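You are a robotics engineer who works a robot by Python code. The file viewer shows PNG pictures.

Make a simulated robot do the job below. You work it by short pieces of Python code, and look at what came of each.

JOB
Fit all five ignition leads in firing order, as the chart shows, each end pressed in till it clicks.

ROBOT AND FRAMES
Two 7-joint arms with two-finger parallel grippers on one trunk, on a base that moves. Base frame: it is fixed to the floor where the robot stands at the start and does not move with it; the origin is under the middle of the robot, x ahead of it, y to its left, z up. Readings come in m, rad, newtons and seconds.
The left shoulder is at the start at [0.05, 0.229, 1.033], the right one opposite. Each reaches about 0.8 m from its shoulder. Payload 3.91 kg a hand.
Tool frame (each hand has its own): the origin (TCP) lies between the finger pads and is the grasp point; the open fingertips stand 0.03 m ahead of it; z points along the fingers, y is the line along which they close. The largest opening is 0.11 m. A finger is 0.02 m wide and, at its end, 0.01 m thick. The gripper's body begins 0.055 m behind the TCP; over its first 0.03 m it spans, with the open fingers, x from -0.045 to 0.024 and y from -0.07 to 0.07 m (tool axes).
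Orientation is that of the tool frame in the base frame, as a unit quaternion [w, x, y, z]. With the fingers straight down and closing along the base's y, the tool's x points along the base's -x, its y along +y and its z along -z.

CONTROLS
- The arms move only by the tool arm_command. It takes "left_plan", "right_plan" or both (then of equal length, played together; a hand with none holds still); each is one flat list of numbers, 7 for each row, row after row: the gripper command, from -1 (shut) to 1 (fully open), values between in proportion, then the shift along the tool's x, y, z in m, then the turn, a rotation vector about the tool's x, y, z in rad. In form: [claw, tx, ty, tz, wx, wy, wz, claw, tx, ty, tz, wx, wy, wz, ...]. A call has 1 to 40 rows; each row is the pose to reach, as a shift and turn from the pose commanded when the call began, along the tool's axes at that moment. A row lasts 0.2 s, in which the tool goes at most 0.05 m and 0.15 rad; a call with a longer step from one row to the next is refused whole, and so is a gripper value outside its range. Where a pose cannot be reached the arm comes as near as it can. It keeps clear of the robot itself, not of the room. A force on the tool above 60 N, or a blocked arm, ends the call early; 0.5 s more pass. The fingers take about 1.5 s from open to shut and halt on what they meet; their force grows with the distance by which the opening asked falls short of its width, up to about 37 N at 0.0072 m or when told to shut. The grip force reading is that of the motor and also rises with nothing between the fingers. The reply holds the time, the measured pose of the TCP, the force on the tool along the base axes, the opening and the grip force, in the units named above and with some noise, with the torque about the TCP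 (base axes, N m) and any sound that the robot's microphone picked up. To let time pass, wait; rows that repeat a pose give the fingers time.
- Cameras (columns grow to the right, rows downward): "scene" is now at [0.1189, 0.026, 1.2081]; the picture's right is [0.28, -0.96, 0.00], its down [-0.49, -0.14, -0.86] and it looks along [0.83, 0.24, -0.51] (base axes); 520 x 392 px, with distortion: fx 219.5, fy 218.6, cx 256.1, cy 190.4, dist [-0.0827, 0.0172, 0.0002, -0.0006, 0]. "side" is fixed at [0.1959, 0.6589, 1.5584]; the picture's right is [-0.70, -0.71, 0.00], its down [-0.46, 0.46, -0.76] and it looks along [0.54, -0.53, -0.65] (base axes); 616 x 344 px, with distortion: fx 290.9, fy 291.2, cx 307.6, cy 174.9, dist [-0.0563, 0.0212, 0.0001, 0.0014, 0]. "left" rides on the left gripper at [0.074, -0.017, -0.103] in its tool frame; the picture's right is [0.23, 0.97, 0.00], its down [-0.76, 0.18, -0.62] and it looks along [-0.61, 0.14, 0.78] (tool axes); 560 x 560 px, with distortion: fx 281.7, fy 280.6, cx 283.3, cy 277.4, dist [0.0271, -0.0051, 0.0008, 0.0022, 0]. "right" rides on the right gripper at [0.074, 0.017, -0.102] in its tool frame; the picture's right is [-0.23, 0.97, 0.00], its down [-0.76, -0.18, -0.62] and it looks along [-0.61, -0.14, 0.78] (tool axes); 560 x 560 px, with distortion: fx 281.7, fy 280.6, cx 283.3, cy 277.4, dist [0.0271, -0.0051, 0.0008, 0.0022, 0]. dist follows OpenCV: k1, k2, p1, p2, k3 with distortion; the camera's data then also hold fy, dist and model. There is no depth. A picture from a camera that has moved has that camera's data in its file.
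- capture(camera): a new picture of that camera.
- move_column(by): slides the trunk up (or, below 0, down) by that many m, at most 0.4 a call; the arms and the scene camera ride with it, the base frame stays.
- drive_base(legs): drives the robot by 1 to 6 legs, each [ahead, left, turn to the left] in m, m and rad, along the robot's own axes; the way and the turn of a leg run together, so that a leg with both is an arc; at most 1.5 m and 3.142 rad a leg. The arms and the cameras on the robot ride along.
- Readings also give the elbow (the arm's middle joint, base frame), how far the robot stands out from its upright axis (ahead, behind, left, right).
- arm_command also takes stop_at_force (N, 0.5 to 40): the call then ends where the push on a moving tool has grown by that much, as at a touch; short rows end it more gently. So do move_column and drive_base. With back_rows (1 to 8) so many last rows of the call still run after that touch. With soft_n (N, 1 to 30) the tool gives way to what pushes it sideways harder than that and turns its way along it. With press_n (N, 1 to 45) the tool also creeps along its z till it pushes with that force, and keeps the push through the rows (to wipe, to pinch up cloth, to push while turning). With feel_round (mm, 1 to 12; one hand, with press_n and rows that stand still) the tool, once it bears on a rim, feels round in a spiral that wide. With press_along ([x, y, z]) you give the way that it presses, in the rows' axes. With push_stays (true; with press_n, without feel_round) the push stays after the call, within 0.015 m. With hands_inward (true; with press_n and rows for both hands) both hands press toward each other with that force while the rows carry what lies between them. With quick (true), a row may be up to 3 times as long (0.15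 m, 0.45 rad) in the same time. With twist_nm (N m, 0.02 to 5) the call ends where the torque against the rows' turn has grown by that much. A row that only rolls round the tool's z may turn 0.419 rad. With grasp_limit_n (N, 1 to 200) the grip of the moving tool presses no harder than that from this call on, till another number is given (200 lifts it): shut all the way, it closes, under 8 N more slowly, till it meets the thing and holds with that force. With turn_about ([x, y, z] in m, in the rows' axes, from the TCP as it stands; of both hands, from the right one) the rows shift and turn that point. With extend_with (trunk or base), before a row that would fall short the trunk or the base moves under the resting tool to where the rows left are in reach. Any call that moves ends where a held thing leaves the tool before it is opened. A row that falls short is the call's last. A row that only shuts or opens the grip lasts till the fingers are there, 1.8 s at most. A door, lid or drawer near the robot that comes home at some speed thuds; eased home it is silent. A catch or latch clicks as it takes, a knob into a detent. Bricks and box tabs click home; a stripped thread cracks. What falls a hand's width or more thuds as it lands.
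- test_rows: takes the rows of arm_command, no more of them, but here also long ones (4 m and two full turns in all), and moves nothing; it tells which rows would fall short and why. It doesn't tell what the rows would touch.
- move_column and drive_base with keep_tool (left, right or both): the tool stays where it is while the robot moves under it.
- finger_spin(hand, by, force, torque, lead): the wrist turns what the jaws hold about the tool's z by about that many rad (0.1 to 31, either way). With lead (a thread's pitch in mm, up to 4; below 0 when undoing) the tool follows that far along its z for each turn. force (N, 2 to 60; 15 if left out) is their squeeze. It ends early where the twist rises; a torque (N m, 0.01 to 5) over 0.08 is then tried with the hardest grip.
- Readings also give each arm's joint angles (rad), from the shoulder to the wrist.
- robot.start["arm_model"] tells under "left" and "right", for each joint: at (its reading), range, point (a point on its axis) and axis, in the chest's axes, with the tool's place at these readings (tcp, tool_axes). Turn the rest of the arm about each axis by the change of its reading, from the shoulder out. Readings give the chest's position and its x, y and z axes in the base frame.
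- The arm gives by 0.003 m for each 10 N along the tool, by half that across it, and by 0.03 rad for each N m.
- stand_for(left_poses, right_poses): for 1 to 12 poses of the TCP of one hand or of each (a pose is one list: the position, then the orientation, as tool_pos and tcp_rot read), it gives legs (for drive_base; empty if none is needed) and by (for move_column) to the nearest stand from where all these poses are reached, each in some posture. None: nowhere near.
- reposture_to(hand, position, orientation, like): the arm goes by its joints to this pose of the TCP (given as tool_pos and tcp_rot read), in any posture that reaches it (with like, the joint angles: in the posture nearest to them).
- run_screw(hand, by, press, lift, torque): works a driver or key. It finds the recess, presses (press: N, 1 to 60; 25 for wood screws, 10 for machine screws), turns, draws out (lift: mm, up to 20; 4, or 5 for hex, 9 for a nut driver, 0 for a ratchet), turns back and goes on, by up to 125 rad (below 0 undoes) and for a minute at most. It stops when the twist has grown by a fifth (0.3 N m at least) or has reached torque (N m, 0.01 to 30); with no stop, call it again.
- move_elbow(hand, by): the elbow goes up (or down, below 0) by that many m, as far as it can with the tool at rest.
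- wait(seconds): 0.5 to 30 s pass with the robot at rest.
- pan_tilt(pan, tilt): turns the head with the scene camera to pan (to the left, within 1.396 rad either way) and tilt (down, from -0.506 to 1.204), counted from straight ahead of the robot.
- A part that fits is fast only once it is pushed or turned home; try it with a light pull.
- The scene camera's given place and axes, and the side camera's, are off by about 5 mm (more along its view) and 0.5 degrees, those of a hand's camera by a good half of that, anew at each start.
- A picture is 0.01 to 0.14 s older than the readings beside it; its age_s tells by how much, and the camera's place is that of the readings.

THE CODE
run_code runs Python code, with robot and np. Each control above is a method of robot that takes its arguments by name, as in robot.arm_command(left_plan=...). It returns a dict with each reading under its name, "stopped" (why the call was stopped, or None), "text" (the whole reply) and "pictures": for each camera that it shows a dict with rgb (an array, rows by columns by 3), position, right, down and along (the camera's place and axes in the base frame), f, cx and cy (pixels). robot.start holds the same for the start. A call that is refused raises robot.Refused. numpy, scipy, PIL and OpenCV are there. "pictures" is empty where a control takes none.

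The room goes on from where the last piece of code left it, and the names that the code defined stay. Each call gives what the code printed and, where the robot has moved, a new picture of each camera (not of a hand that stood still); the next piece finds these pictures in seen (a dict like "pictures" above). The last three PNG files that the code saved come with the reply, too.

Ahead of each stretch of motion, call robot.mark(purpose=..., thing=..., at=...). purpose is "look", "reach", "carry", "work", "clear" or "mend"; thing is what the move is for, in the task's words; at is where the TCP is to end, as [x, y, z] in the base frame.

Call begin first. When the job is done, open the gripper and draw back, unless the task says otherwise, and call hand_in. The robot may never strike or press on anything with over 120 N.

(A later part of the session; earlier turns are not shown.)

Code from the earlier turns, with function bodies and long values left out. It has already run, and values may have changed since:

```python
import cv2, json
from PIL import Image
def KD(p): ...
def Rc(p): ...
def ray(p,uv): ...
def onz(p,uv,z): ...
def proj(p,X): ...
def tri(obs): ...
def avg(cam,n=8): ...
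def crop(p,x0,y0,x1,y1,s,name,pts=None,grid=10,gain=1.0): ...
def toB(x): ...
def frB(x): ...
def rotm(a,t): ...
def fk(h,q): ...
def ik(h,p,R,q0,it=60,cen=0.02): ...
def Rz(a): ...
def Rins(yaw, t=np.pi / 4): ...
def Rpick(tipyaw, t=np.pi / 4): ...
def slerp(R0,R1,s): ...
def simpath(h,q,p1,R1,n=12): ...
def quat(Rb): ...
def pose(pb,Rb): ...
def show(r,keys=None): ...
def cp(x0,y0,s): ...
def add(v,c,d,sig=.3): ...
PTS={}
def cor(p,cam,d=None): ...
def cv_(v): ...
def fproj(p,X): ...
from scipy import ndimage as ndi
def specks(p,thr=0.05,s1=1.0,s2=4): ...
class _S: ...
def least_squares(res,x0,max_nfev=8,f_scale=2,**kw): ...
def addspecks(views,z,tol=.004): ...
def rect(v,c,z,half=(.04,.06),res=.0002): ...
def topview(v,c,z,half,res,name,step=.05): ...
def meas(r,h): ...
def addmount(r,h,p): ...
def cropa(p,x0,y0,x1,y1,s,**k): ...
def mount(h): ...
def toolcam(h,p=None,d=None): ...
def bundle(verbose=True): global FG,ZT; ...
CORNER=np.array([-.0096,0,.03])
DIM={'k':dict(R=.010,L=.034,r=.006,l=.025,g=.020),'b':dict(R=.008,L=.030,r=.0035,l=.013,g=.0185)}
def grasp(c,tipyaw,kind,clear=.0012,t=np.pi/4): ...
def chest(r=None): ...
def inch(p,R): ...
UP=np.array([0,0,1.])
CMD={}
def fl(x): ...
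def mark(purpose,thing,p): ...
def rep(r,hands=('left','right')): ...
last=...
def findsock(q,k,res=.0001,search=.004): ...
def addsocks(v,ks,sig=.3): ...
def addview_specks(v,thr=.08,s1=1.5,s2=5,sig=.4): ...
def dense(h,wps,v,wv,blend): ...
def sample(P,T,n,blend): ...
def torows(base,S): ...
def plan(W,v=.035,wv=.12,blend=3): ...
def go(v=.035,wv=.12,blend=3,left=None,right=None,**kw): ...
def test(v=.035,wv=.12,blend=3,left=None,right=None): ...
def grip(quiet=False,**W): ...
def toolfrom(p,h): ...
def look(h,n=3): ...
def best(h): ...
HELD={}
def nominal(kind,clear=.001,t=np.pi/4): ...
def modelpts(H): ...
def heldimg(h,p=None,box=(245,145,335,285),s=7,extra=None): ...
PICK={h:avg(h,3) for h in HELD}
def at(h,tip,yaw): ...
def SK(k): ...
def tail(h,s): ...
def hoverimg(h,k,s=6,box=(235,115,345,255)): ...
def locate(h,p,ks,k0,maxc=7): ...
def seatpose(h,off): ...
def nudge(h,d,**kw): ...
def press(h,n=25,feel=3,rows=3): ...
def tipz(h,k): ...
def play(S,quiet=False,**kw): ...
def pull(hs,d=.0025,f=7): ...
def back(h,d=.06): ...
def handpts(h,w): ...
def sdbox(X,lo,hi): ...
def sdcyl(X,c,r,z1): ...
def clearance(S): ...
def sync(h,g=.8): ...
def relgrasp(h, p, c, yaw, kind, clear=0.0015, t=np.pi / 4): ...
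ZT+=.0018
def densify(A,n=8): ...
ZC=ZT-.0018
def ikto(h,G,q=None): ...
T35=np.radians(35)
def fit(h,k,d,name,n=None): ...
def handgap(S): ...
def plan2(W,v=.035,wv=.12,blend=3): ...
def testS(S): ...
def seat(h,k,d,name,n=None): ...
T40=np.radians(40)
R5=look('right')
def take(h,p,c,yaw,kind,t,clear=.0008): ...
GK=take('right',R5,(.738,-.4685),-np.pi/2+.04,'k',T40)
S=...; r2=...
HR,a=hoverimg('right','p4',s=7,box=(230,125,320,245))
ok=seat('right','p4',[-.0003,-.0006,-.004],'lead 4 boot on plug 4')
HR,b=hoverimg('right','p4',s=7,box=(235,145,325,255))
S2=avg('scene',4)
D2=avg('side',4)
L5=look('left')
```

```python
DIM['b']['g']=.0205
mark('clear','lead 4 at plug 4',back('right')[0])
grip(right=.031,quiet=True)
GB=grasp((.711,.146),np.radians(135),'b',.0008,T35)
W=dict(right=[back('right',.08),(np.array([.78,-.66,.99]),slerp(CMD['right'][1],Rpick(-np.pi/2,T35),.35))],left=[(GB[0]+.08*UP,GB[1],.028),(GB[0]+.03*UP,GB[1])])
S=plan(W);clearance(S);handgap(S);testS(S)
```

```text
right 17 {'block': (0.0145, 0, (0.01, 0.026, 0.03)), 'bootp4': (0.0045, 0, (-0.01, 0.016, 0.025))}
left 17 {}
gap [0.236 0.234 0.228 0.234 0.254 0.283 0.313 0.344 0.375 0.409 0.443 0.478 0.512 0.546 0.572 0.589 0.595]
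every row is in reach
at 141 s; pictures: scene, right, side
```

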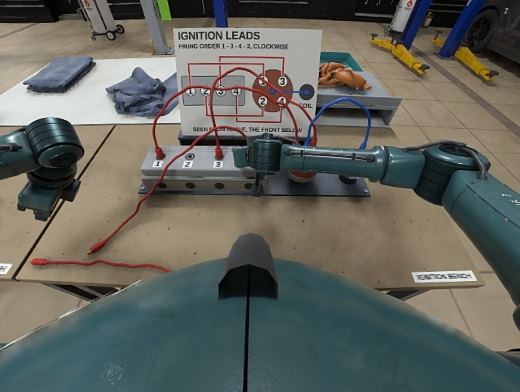

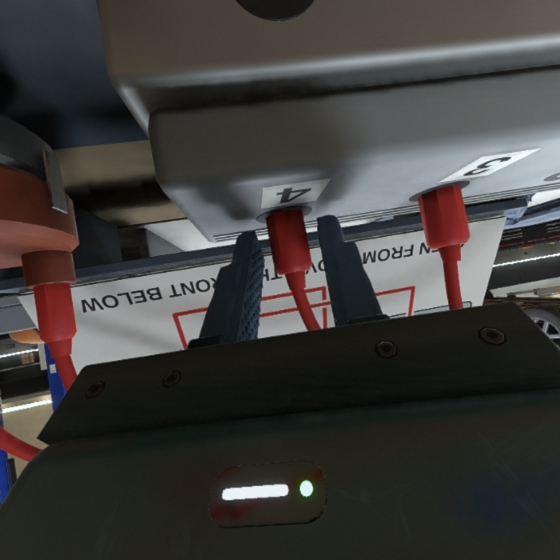

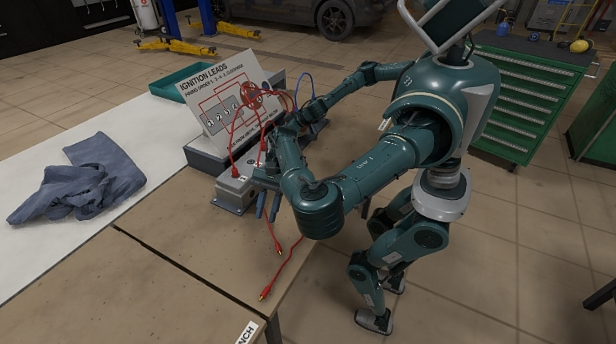

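```python
mark('reach','cap end of lead 4',GB[0])
play(S);sync('left');sync('right')
L5=look('left');topview(cor(L5,'left'),(.71,.145),ZT+.008,(.05,.05),.00012,'a.png',.01);
```

```text
t 144.5 stopped: None chest [ 0.3698 -0.2652  1.2021]
  >> left joints allow a turn about the tool's z of: [2.967, -3.142]
  >> right joints allow a turn about the tool's z of: [3.142, -2.793]
right p [ 0.7804 -0.6585  0.9896] err (array([ 0.0004,  0.0015, -0.0004]), array([ 0.0025, -0.0023,  0.0035])) 
   F [ 0.  -0.2 -0.4] T [-0.01 -0.01 -0.02] w 0.0311 gf 0.1 q [ 1.44  1.6  -1.6   2.13  1.3  -1.01 -0.14] elb [ 0.43 -0.81  1.2 ]
left p [0.7213 0.1348 0.859 ] err (array([-0.0002, -0.0007, -0.0017]), array([-0.004 ,  0.0003, -0.0015])) 
   F [ 0.4 -0.  -0.6] T [ 0.05 -0.02 -0.01] w 0.0285 gf 0.0 q [ 1.09  1.06 -1.53  1.7   1.22 -1.83 -0.09] elb [0.57 0.22 1.12]
left cam-derived err [0.0007 0.     0.    ] [-0.0006  0.0009  0.0001]
at 144 s; pictures: scene, right, left, side, a.png
```

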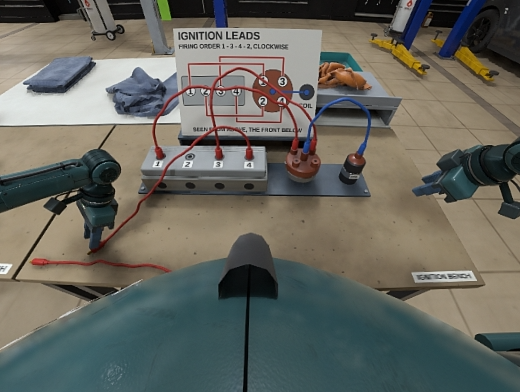

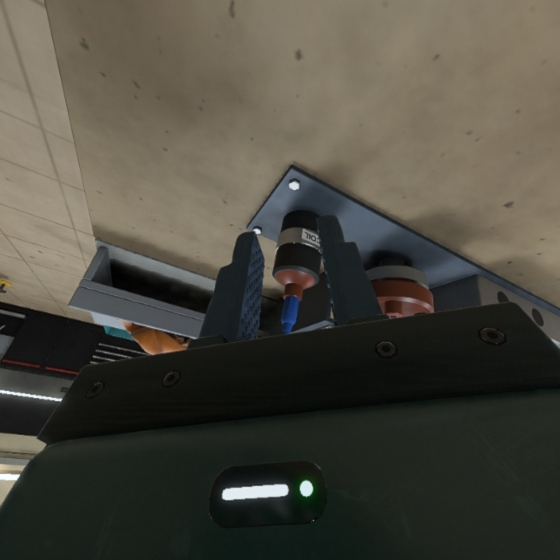

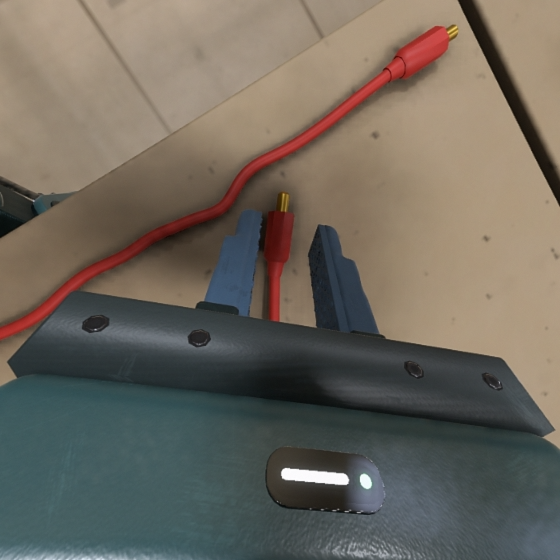

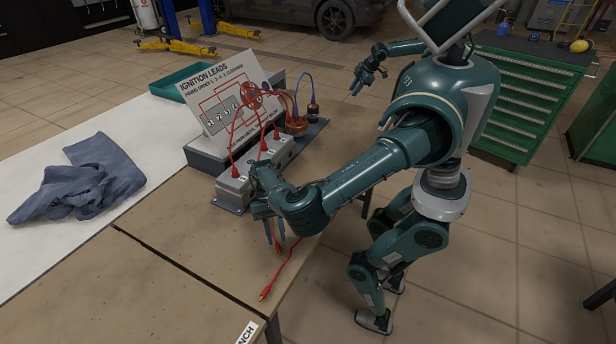

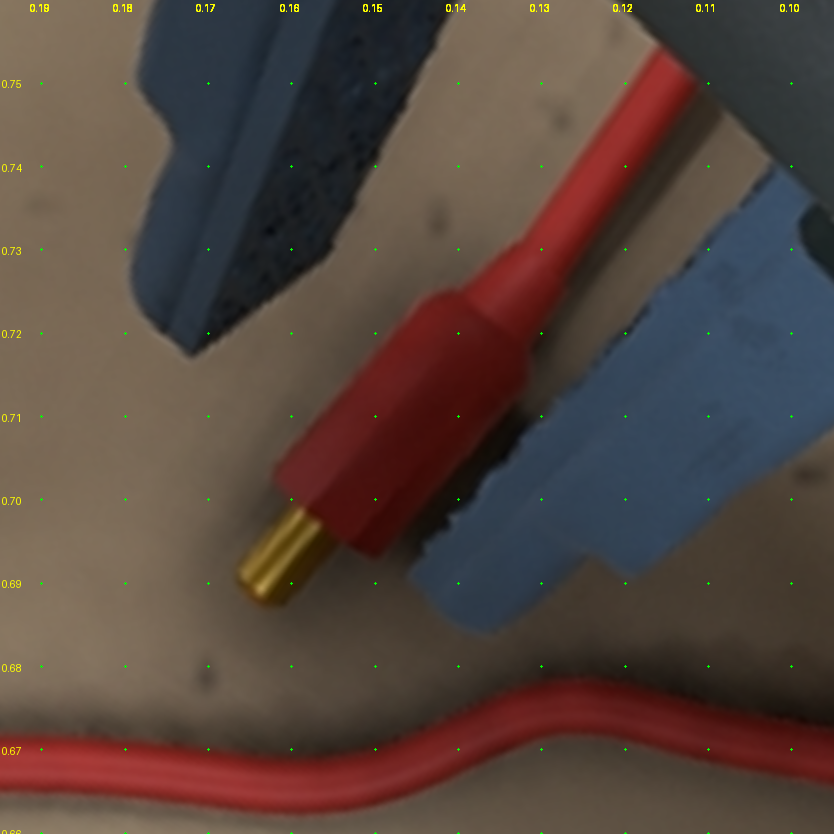

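```python
def axview(q,c,yaw,z,half=(.035,.02),res=.0001):
    a=np.array([np.cos(yaw),np.sin(yaw),0]);n=np.array([-a[1],a[0],0])
    s=np.arange(-half[0],half[0],res);w=np.arange(-half[1],half[1],res);Wg,Sg=np.meshgrid(w,s,indexing='ij')
    Xw=np.r_[c[:2],z]+Sg.ravel()[:,None]*a-Wg.ravel()[:,None]*n
    uv=fproj(q,frB(Xw)).reshape(*Sg.shape,2).astype(np.float32);return cv2.remap(q['rgb'],uv[...,0],uv[...,1],cv2.INTER_CUBIC),s,w
def widths(im,s,w,ss):
    g=im[...,1].astype(float)
    for x in ss:
        j=np.argmin(abs(s-x));pr=ndi.gaussian_filter1d(g[:,j-10:j+11].mean(1),2);d=np.gradient(pr)
        m1=(w>-.0125)&(w<-.005);m2=(w>.005)&(w<.0125)
        a=w[m1][d[m1].argmin()];b=w[m2][d[m2].argmax()];print(round(x,3),round(a,4),round(b,4),round(b-a,4))
L5=avg('left',8);S2=avg('scene',6);D2=avg('side',6)
yaw=np.radians(138.7);c=(.7093,.1462)
im,s,w=axview(cor(L5,'left'),c,yaw,ZT+.008);widths(im,s,w,np.arange(-.010,.0121,.004))
ims=[im]+[axview(cor(p,n),c,yaw,ZC+.008)[0] for p,n in((S2,'scene'),(D2,'side'))]
Image.fromarray(np.clip(255*(np.vstack(ims)/255.)**.7,0,255).astype(np.uint8)).save('a.png')
print(toB(cor(L5,'left')['position']))
```

```text
-0.01 -0.0116 0.0081 0.0197
-0.006 -0.0117 0.0082 0.0199
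-0.002 -0.0114 0.0082 0.0196
0.002 -0.012 0.0083 0.0203
0.006 -0.0118 0.0085 0.0203
0.01 -0.0114 0.0084 0.0198
[0.7089 0.1238 0.9862]
at 144 s; pictures: a.png
```

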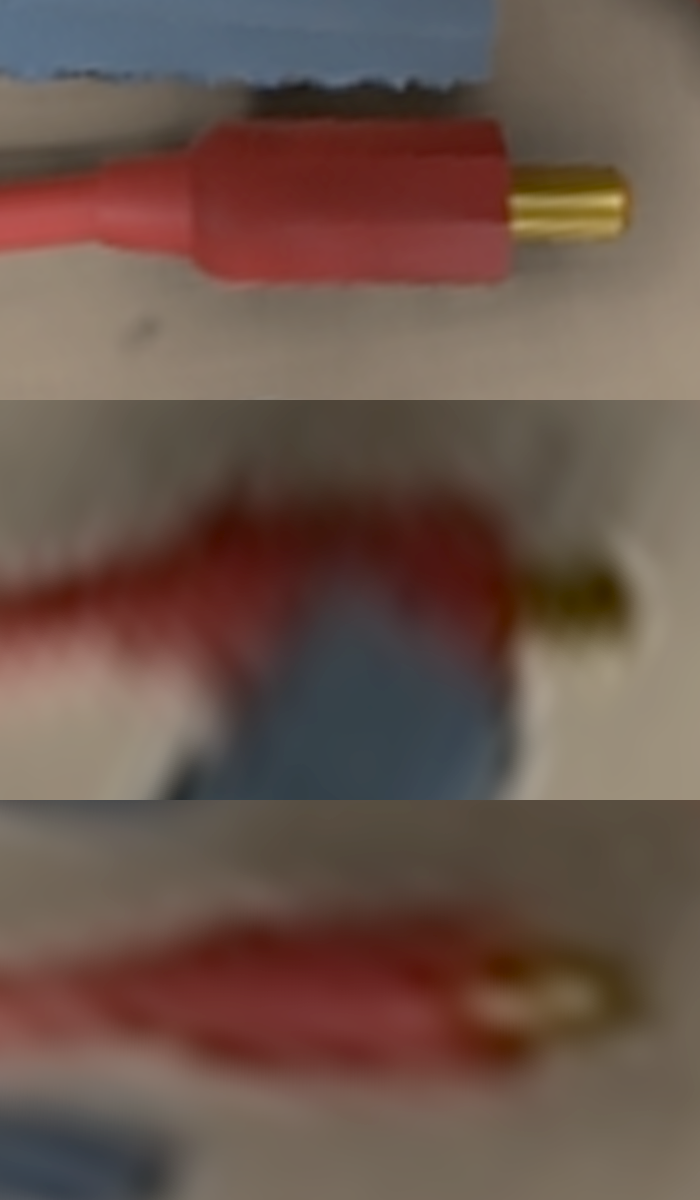

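```python
GB=take('left',L5,(.7092,.1465),yaw,'b',T35)
if GB:
    l2=at('left',SK('t4')+.005*UP,-.05)
    W=dict(left=[(GB[0]+[.005,-.015,.07],None),(np.array([.755,-.02,1.0]),slerp(GB[1],l2[1],.4)),(np.array([.79,-.25,1.02]),slerp(GB[1],l2[1],.8)),(l2[0]+[-.035,.01,.045],l2[1]),(l2[0]+.018*UP,l2[1]),l2])
    S=plan(W,v=.03);clearance(S);testS(S);handgap({'left':S['left'],'right':[CMD['right']+(.03,)]*len(S['left'])})
    clearance({'left':[(l2[0]-.0172*UP,l2[1],.024)]})
    print(np.round([np.linalg.norm(tail('left',a)-SK('p4')-.045*UP) for a in S['left']],2))
```

```text
t 147.1 stopped: None chest [ 0.3697 -0.2652  1.2016]
  >> left joints allow a turn about the tool's z of: [2.967, -3.142]
left p [0.719  0.1365 0.8326] err (array([-0.0007, -0.0002,  0.0019]), array([-0.0022,  0.0031,  0.0029])) 
   F [1.4 0.3 0. ] T [ 0.    0.   -0.02] w 0.0154 gf 36.6 q [ 1.07  1.02 -1.58  1.62  1.24 -1.76 -0.05] elb [0.58 0.22 1.11]
corner clearance 0.0022767171396670394
left 28 {'table': (0.0054, 0, (-0.01, -0.018, 0.03)), 'boottc': (0.0138, 27, (-0.01, 0.018, 0.03))}
every row is in reach
gap [0.6   0.596 0.59  0.581 0.57  0.557 0.538 0.519 0.5   0.48  0.456 0.43  0.403 0.376 0.349 0.323 0.296 0.271 0.246 0.22  0.195 0.168 0.142 0.119
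 0.107 0.106 0.104 0.104]
left 1 {'t4': (0.0043, 0, (0.01, 0.012, 0.03)), 'tc': (0.0122, 0, (-0.01, 0.022, 0.03)), 'boottc': (0.0121, 0, (-0.01, 0.022, 0.03))}
[0.47 0.46 0.45 0.43 0.41 0.38 0.36 0.33 0.31 0.29 0.26 0.24 0.22 0.2  0.19 0.17 0.17 0.16 0.15 0.15 0.16 0.17 0.18 0.19 0.19 0.19 0.19 0.19]
at 147 s; pictures: scene, left, side, a.png
```

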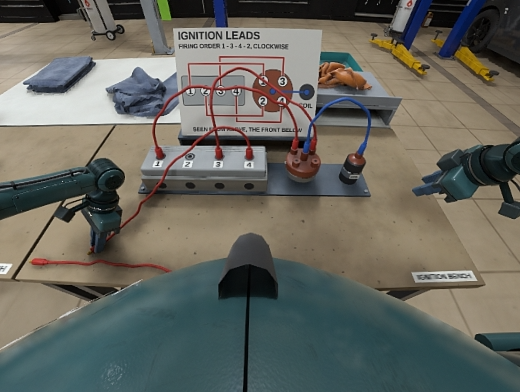

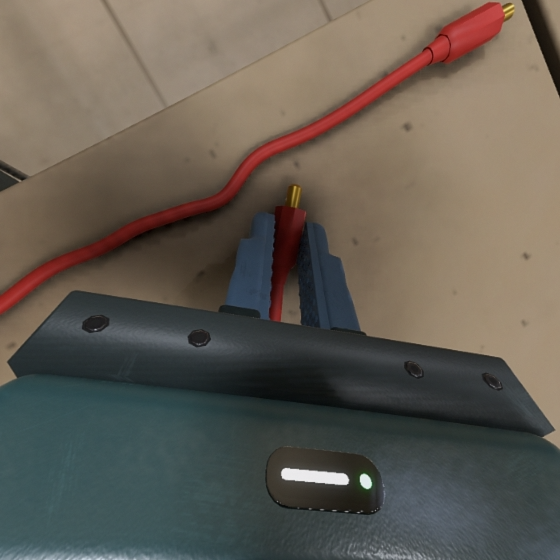

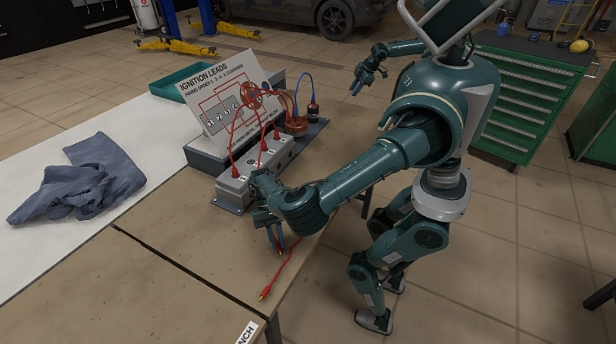

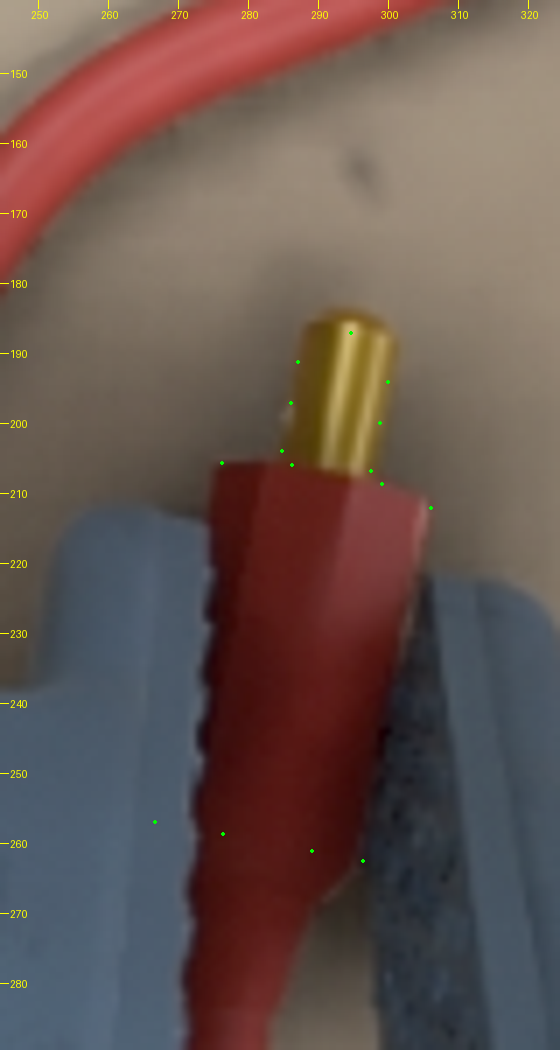

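```python
mark('carry','lead 4 pin to cap tower 4',l2[0])
play(S)
HL,a=hoverimg('left','t4',s=7,box=(250,145,340,265))
Image.fromarray(np.hstack([a,cropa(HL,250,145,340,265,7,gain=1.8)])).save('a.png')
tipz('left','t4')
HR=look('right');p,R=best('left');uv=fproj(cor(HR,'right'),np.array([PTS['t4'],frB(p+R@HELD['left']['tip'])]));print(uv)
```

```text
t 153.2 stopped: None chest [ 0.3698 -0.2651  1.2018]
  >> left joints allow a turn about the tool's z of: [4.887, -1.745]
left p [ 0.9056 -0.4393  0.9577] err (array([-0.0013, -0.0001,  0.0007]), array([-0.0014, -0.0041,  0.0023])) 
   F [ 0.6 -0.4 -0.7] T [-0.03 -0.04 -0.02] w 0.0154 gf 36.9 q [ 1.22 -0.27 -1.62  1.16  0.28 -1.38  1.56] elb [ 0.7  -0.14  1.1 ]
left cam-derived err [-0.0014 -0.0005  0.0015] [-0.0022 -0.003   0.0034]
tip - socket [-0.0012 -0.0003  0.0062]
right cam-derived err [ 0.0003  0.0005 -0.0006] [ 0.0016 -0.0008 -0.0005]
[[392.0562 316.3964]
 [392.6884 320.7368]]
at 153 s; pictures: scene, left, side, a.png
```

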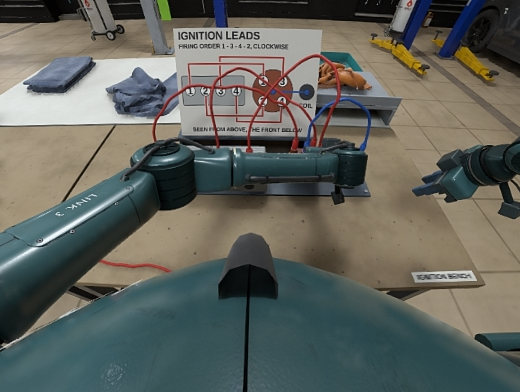

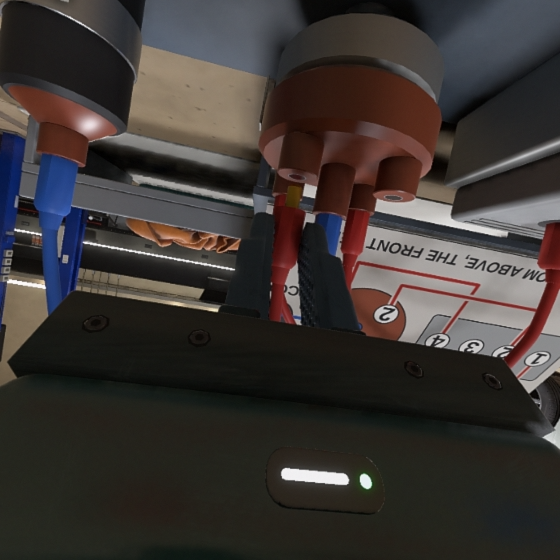

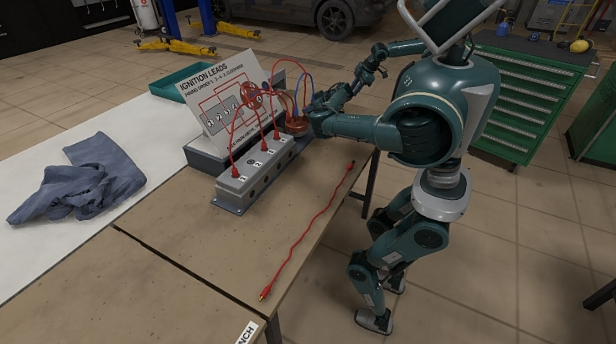

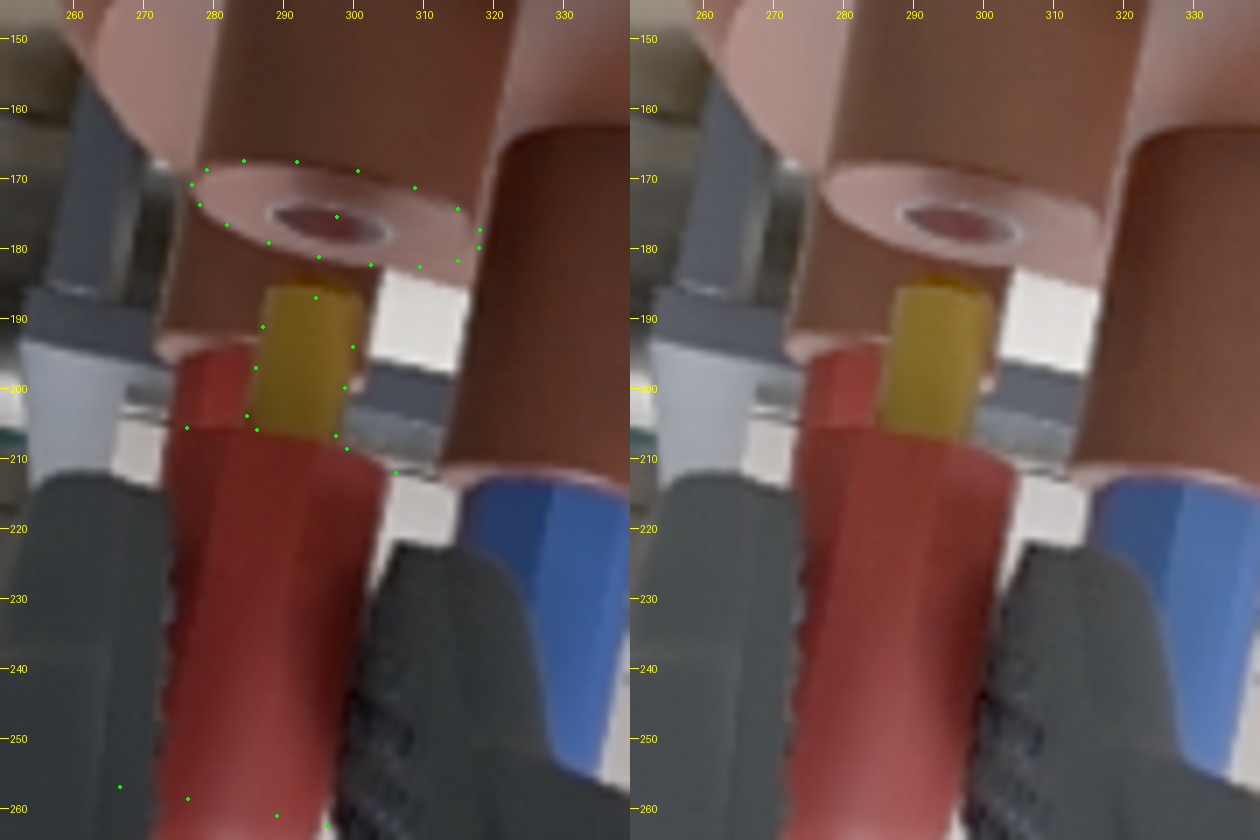

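```python
ok=seat('left','t4',[.0007,.0002,-.004],'lead 4 pin in cap tower 4')
if ok:
    mark('work','light pull on lead 4 at tower 4',CMD['left'][0]+.004*UP)
    pull(['left'],d=.005,f=11);tipz('left','t4')
HL,a=hoverimg('left','t4',s=7,box=(250,145,340,265))
Image.fromarray(np.hstack([a,cropa(HL,250,145,340,265,7,gain=1.8)])).save('a.png')
D2=avg('side',5)
Image.fromarray(np.hstack([topview(v,(.66,-.33),ZC+.010,(.04,.05),.0002,None,.01) for v in ('R0','D0',cor(D2,'side'))])).save('b.png')
```

```text
t 157.3 stopped: stopped in row 3 (left hand): it sank and bears again, or is held from two sides; the commanded pose is now the measured one chest [ 0.3713 -0.2665  1.2012]
  >> left joints allow a turn about the tool's z of: [4.887, -1.745]
  >> the left tool went since the first touch: [-0.0017, -0.0002, -0.0098]
  >> heard: snap
  >> stopped in row 3 (left hand): it sank and bears again, or is held from two sides; the commanded pose is now the measured one
left p [ 0.9051 -0.438   0.9393] err (array([-0.0024,  0.001 , -0.0137]), array([-0.0046, -0.0527,  0.0009])) 
   F [-2.3  0.6  1.3] T [-0.01  0.04  0.01] w 0.0154 gf 37.5 q [ 1.18 -0.27 -1.66  1.14  0.19 -1.36  1.6 ] elb [ 0.69 -0.14  1.09]
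tip - socket [-0.0002  0.0007 -0.011 ]
t 158.1 stopped: None chest [ 0.3703 -0.2669  1.2015]
  >> left joints allow a turn about the tool's z of: [4.887, -1.745]
left p [ 0.9056 -0.4381  0.9396] err (array([ 0.0011,  0.0003, -0.005 ]), array([0.0033, 0.0128, 0.    ])) 
   F [-3.3  0.9 -7.6] T [0.06 0.33 0.05] w 0.0154 gf 37.4 q [ 1.18 -0.27 -1.66  1.14  0.2  -1.36  1.59] elb [ 0.69 -0.14  1.09]
tip - socket [-0.0007  0.0003 -0.0117]
left cam-derived err [-0.001  -0.0013 -0.0056] [0.0045 0.0129 0.0026]
at 158 s; pictures: scene, left, side, a.png, b.png
```

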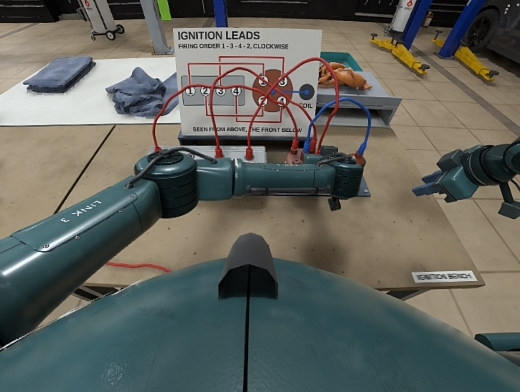

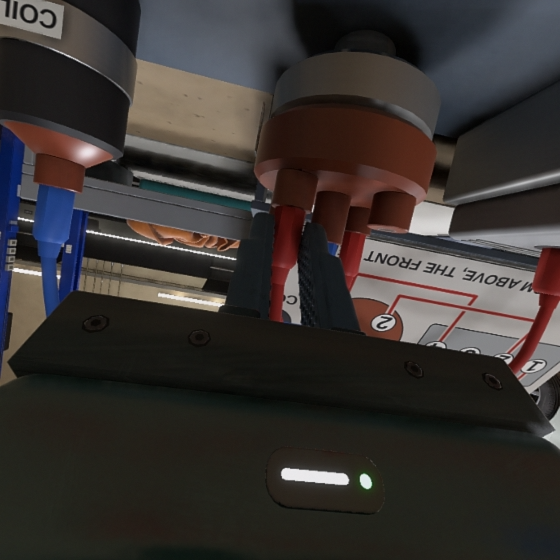

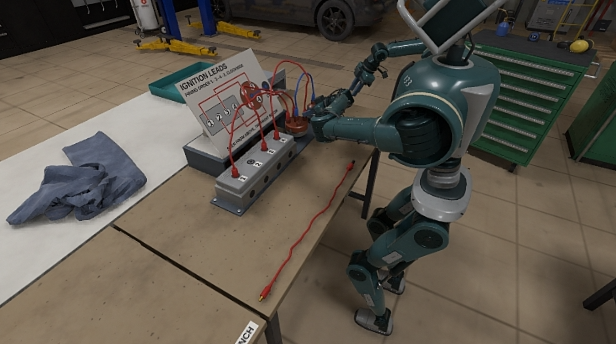

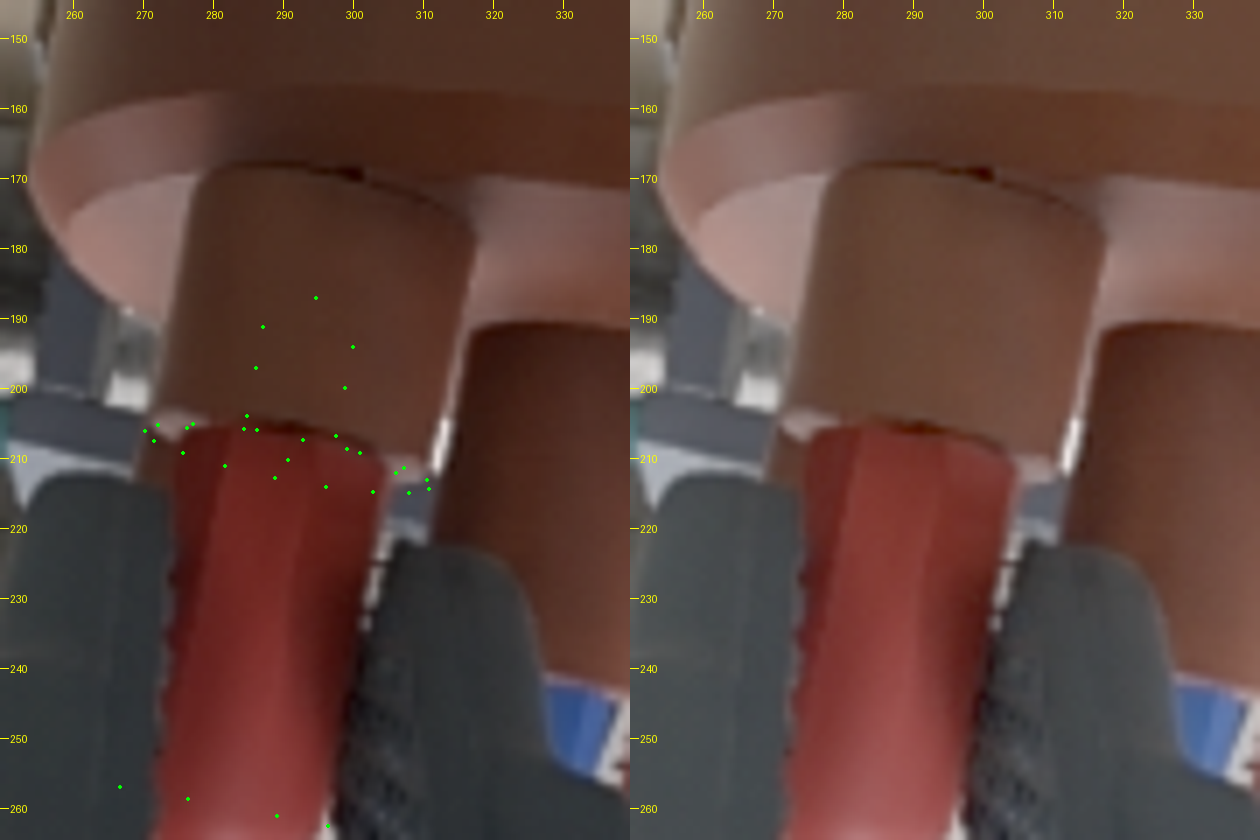

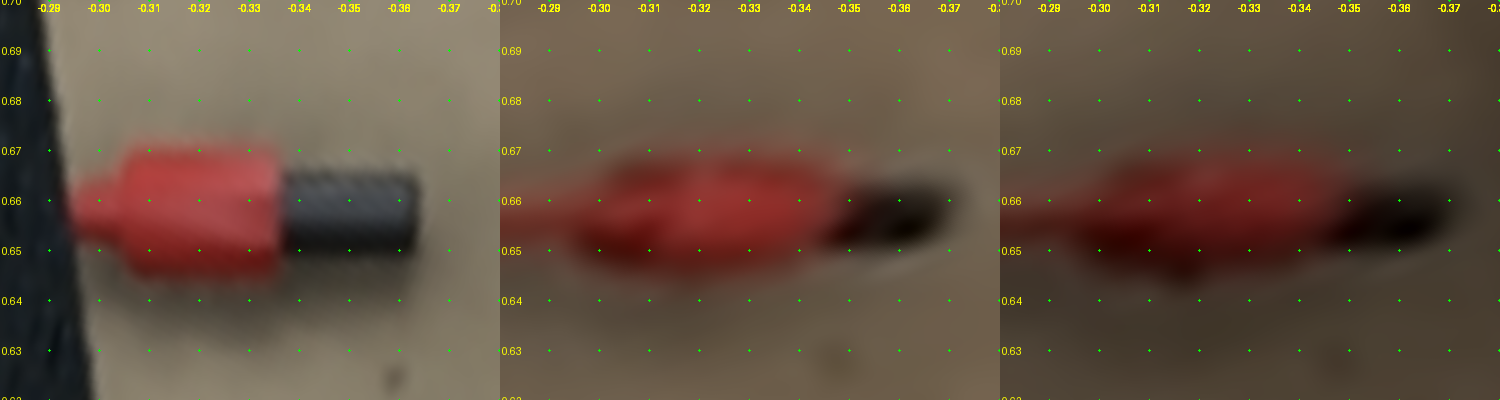

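```python
mark('clear','lead 4 at tower 4',back('left')[0])
grip(left=.025,quiet=True)
GK=grasp((.6575,-.319),-np.pi/2,'k',.0008,T35)
RL=Rpick(np.radians(120),T35)
W=dict(left=[back('left',.08),(np.array([.79,-.25,1.0]),slerp(CMD['left'][1],RL,.2),.028),(np.array([.74,.05,.99]),slerp(CMD['left'][1],RL,.65)),(np.array([.70,.29,.96]),RL)],
 right=[(CMD['right'][0],None,.034),(np.array([.75,-.6,.98]),slerp(CMD['right'][1],GK[1],.3)),(np.array([.68,-.40,.94]),slerp(CMD['right'][1],GK[1],.8)),(GK[0]+.035*UP,GK[1])])
S=plan2(W,v=.04);clearance(S);handgap(S);testS(S)
HELD['x']=nominal('k',.0008,T35)
for y in (.3,.5):ikto('right',at('x',SK('p2'),y),ikto('right',GK))
```

```text
left 24 {'t4': (0.0144, 0, (0.01, -0.012, 0.03)), 'boottc': (0.0191, 0, (-0.01, 0.022, 0.03)), 'boott4': (0.0032, 0, (-0.01, -0.012, 0.03))}
right 24 {}
gap [0.104 0.105 0.102 0.114 0.134 0.159 0.18  0.2   0.215 0.224 0.225 0.225 0.225 0.225 0.226 0.229 0.238 0.251 0.265 0.279 0.29  0.299 0.304 0.306]
every row is in reach
right [ 1.34 -0.06 -2.07  1.68  1.43 -1.71  0.27] 0.0 0.0 elb [ 0.72 -0.46  1.12] 0.0
right [ 1.12 -0.21 -1.44  1.1   0.2  -1.1   1.21] 0.0001 0.0 elb [ 0.69 -0.41  1.07] 0.0
right [ 1.34 -0.06 -2.07  1.68  1.43 -1.71  0.27] 0.0 0.0 elb [ 0.72 -0.46  1.12] 0.0
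right [ 1.1  -0.12 -1.4   1.18  0.3  -0.94  1.  ] 0.0 0.0 elb [ 0.69 -0.44  1.07] 0.0
at 159 s; pictures: scene, left, side
```

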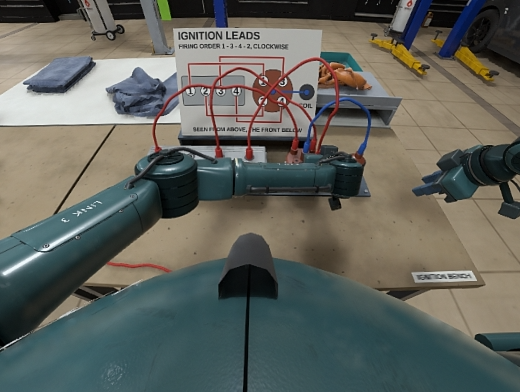

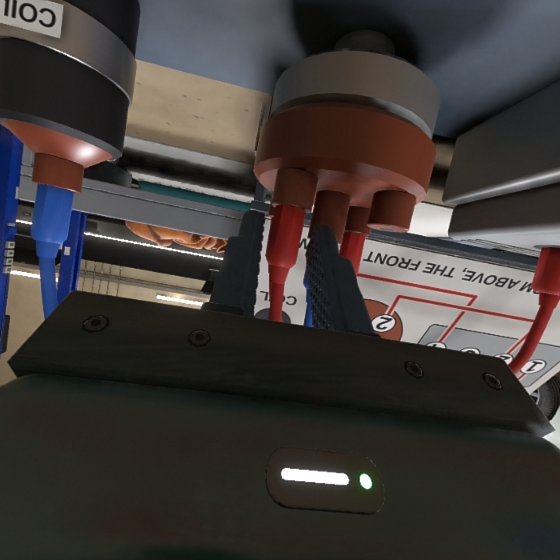

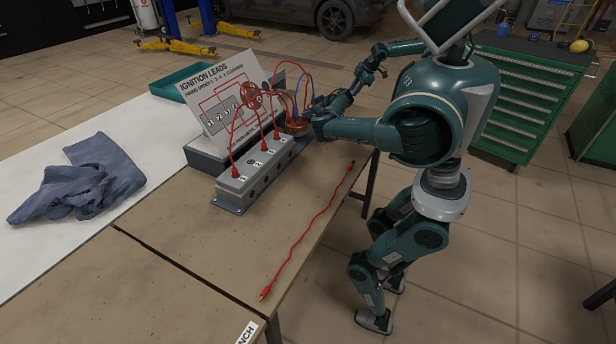

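```python
mark('reach','plug boot of lead 2',GK[0])
play(S);sync('left');sync('right')
R5=look('right');topview(cor(R5,'right'),(.66,-.33),ZT+.010,(.04,.06),.00014,'a.png',.01)
S2=avg('scene',4);D2=avg('side',4)
Image.fromarray(np.hstack([cropa(S2,140,45,390,195,4),cropa(D2,200,45,340,195,4)])).save('b.png')
```

```text
t 164.4 stopped: None chest [ 0.3717 -0.2661  1.2047]
  >> left joints allow a turn about the tool's z of: [2.269, -3.665]
  >> right joints allow a turn about the tool's z of: [2.618, -3.316]
left p [0.7006 0.2904 0.96  ] err (array([ 0.0006,  0.0004, -0.    ]), array([ 0.0015,  0.0062, -0.0014])) 
   F [ 0.7 -0.3 -0.1] T [ 0.04 -0.02  0.01] w 0.0286 gf 0.0 q [ 1.25  1.46 -1.51  1.77  1.08 -1.8  -0.72] elb [0.48 0.27 1.19]
right p [ 0.6566 -0.3077  0.8649] err (array([-0.0009, -0.001 , -0.0008]), array([-0.004 ,  0.0006,  0.0017])) 
   F [ 0.2 -0.2  0.7] T [-0.04 -0.02  0.  ] w 0.0343 gf 0.0 q [ 1.38 -0.03 -2.01  1.75  1.46 -1.78  0.29] elb [ 0.72 -0.47  1.14]
right cam-derived err [ 0.0002 -0.0009  0.0003] [-0.0003  0.0009 -0.0012]
at 164 s; pictures: scene, right, left, side, a.png, b.png
```

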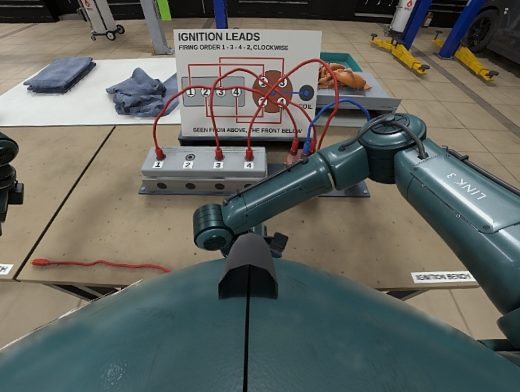

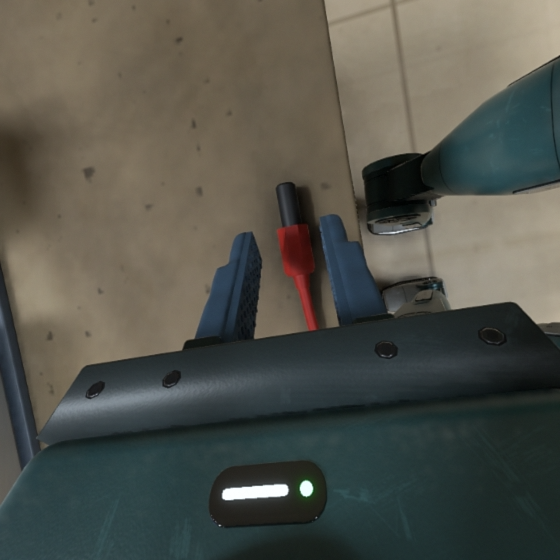

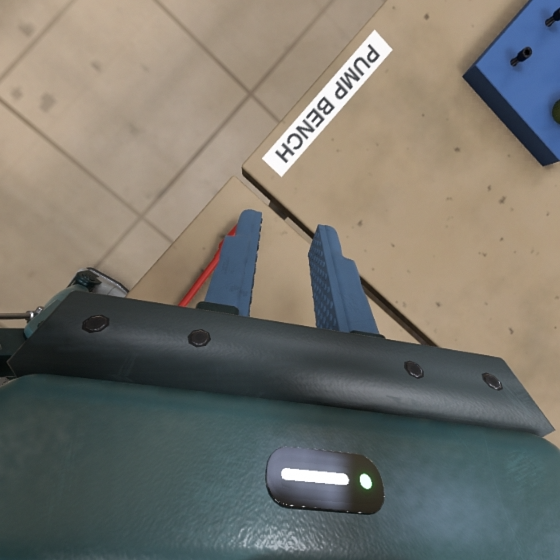

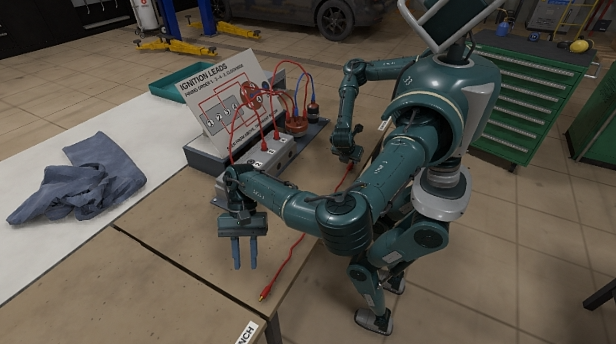

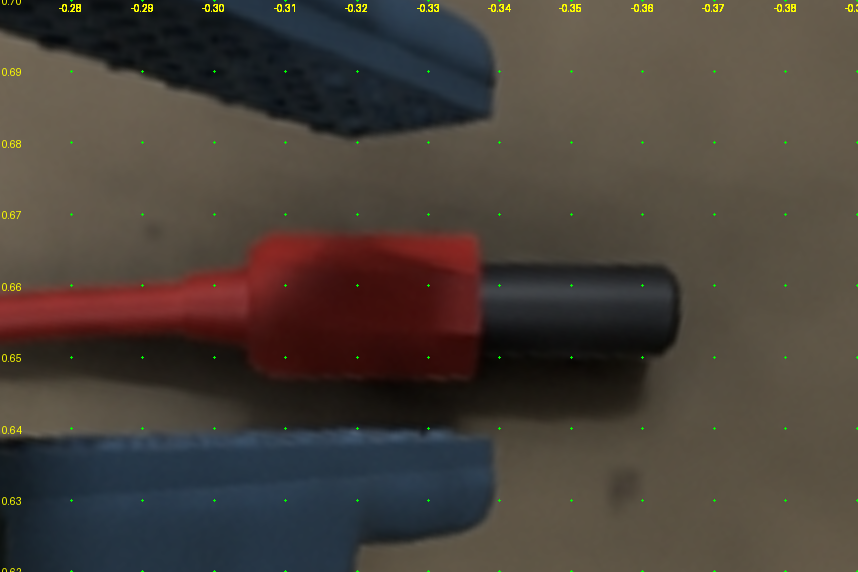

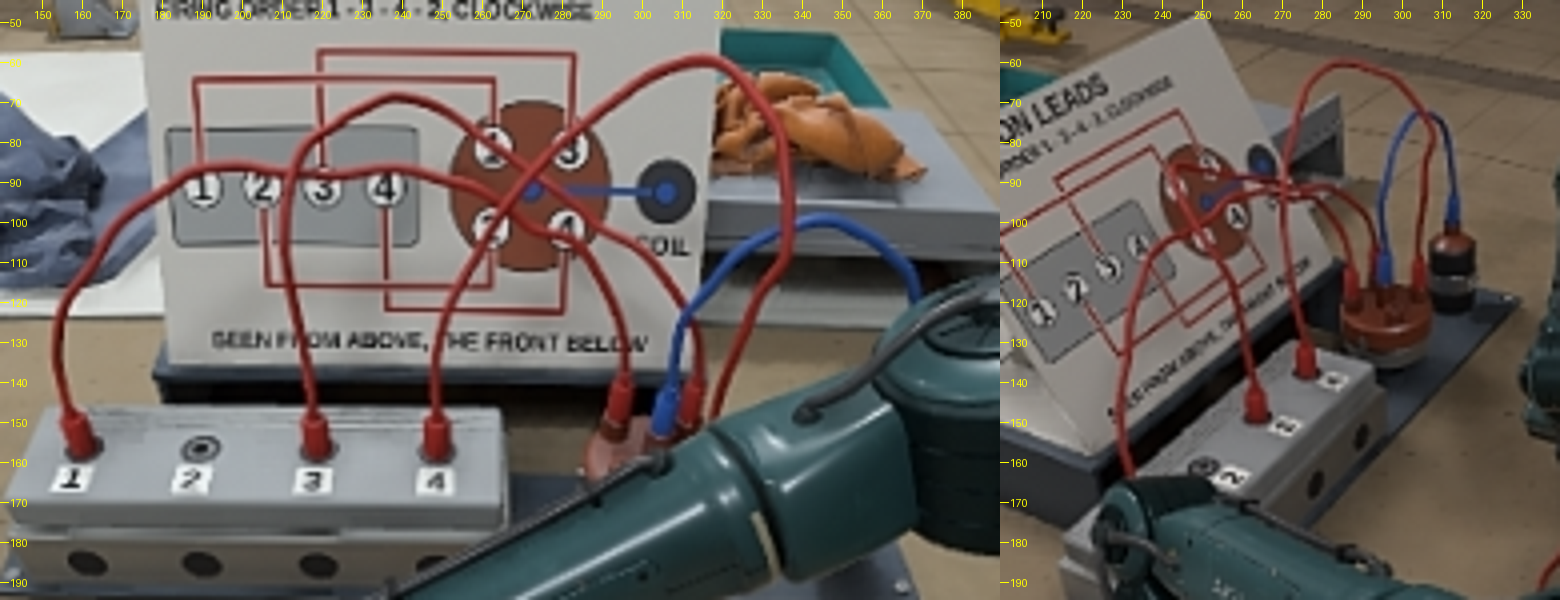

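```python
GK=take('right',R5,(.657,-.320),-np.pi/2-.005,'k',T35)
if GK:
    r2=at('right',SK('p2')+.005*UP,.35)
    W=dict(right=[(GK[0]+[0.005,.008,.06],None),(np.array([.81,-.21,1.0]),slerp(GK[1],r2[1],.6)),(r2[0]+[-.02,-.01,.04],r2[1]),(r2[0]+.015*UP,r2[1]),r2])
    S=plan(W,v=.03);clearance(S);testS(S);handgap({'right':S['right'],'left':[CMD['left']+(.03,)]*len(S['right'])})
```

```text
t 167.1 stopped: None chest [ 0.3713 -0.2661  1.2047]
  >> right joints allow a turn about the tool's z of: [2.793, -3.142]
right p [ 0.657  -0.3048  0.8308] err (array([0.0001, 0.002 , 0.0001]), array([-0.0053,  0.0013,  0.0036])) 
   F [-2.7  0.1  4. ] T [-0.03  0.05 -0.04] w 0.0184 gf 37.3 q [ 1.31 -0.06 -2.06  1.66  1.4  -1.74  0.26] elb [ 0.72 -0.46  1.12]
corner clearance 0.0011053712623937395
right 23 {'table': (0.0055, 0, (-0.01, 0.018, 0.03))}
every row is in reach
gap [0.313 0.307 0.299 0.293 0.291 0.292 0.295 0.299 0.303 0.307 0.302 0.295 0.287 0.277 0.264 0.252 0.241 0.231 0.222 0.216 0.215 0.216 0.217]
at 167 s; pictures: scene, right, side, a.png
```

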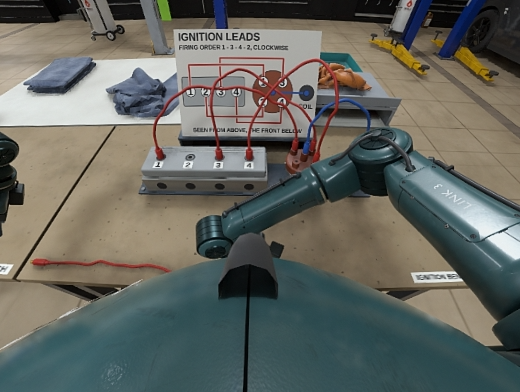

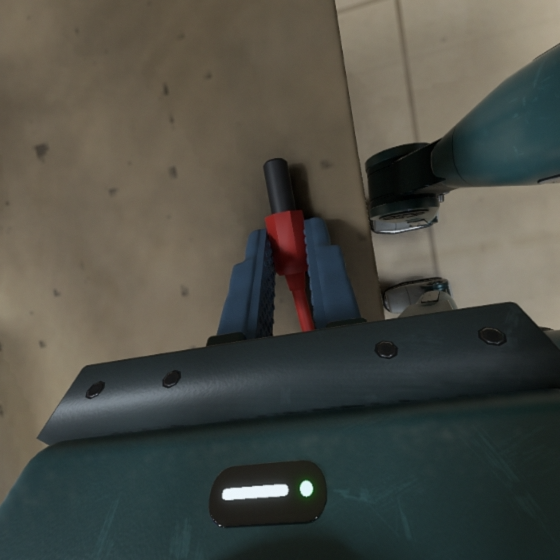

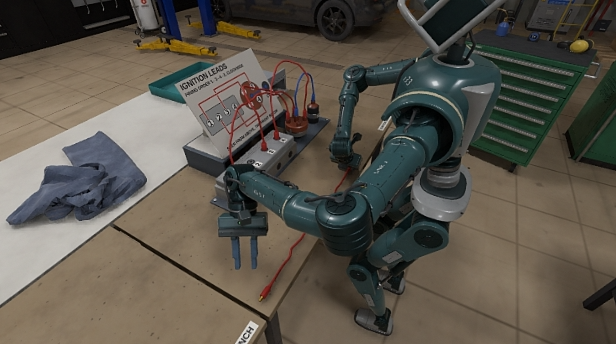

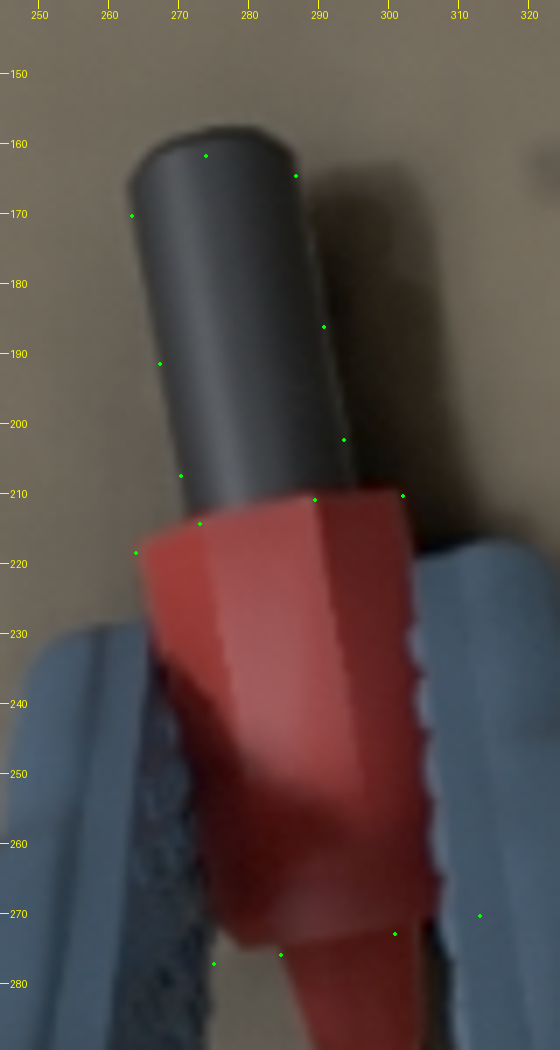

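```python
HELD['right']=nominal('k',.0003,T35);HELD['right']['tip']=HELD['right']['tip']+.0005*HELD['right']['a']
r2=at('right',SK('p2')+.005*UP+[.0005,0,0],.35)
W=dict(right=[(GK[0]+[0.005,.008,.06],None),(np.array([.81,-.21,1.0]),slerp(GK[1],r2[1],.6)),(r2[0]+[-.02,-.01,.04],r2[1]),(r2[0]+.015*UP,r2[1]),r2])
mark('carry','lead 2 plug boot to plug 2',r2[0])
go(v=.03,**W)
HR,a=hoverimg('right','p2',s=7,box=(230,125,320,245));tipz('right','p2')
Image.fromarray(np.hstack([a,cropa(HR,230,125,320,245,7,gain=1.8)])).save('a.png')
```

```text
t 172.1 stopped: None chest [ 0.3718 -0.2648  1.202 ]
  >> right joints allow a turn about the tool's z of: [2.269, -4.887]
right p [ 0.9427 -0.0816  0.9612] err (array([0.0002, 0.0017, 0.0018]), array([-0.0014, -0.0067,  0.0009])) 
   F [0.4 1.1 0.4] T [-0.08  0.01  0.  ] w 0.0184 gf 37.4 q [ 1.35 -0.19 -1.73  1.13  0.44 -1.    1.4 ] elb [ 0.71 -0.42  1.13]
right cam-derived err [0.002  0.003  0.0017] [-0.0008 -0.0083  0.0019]
tip - socket [0.002  0.0023 0.0069]
at 172 s; pictures: scene, right, side, a.png
```

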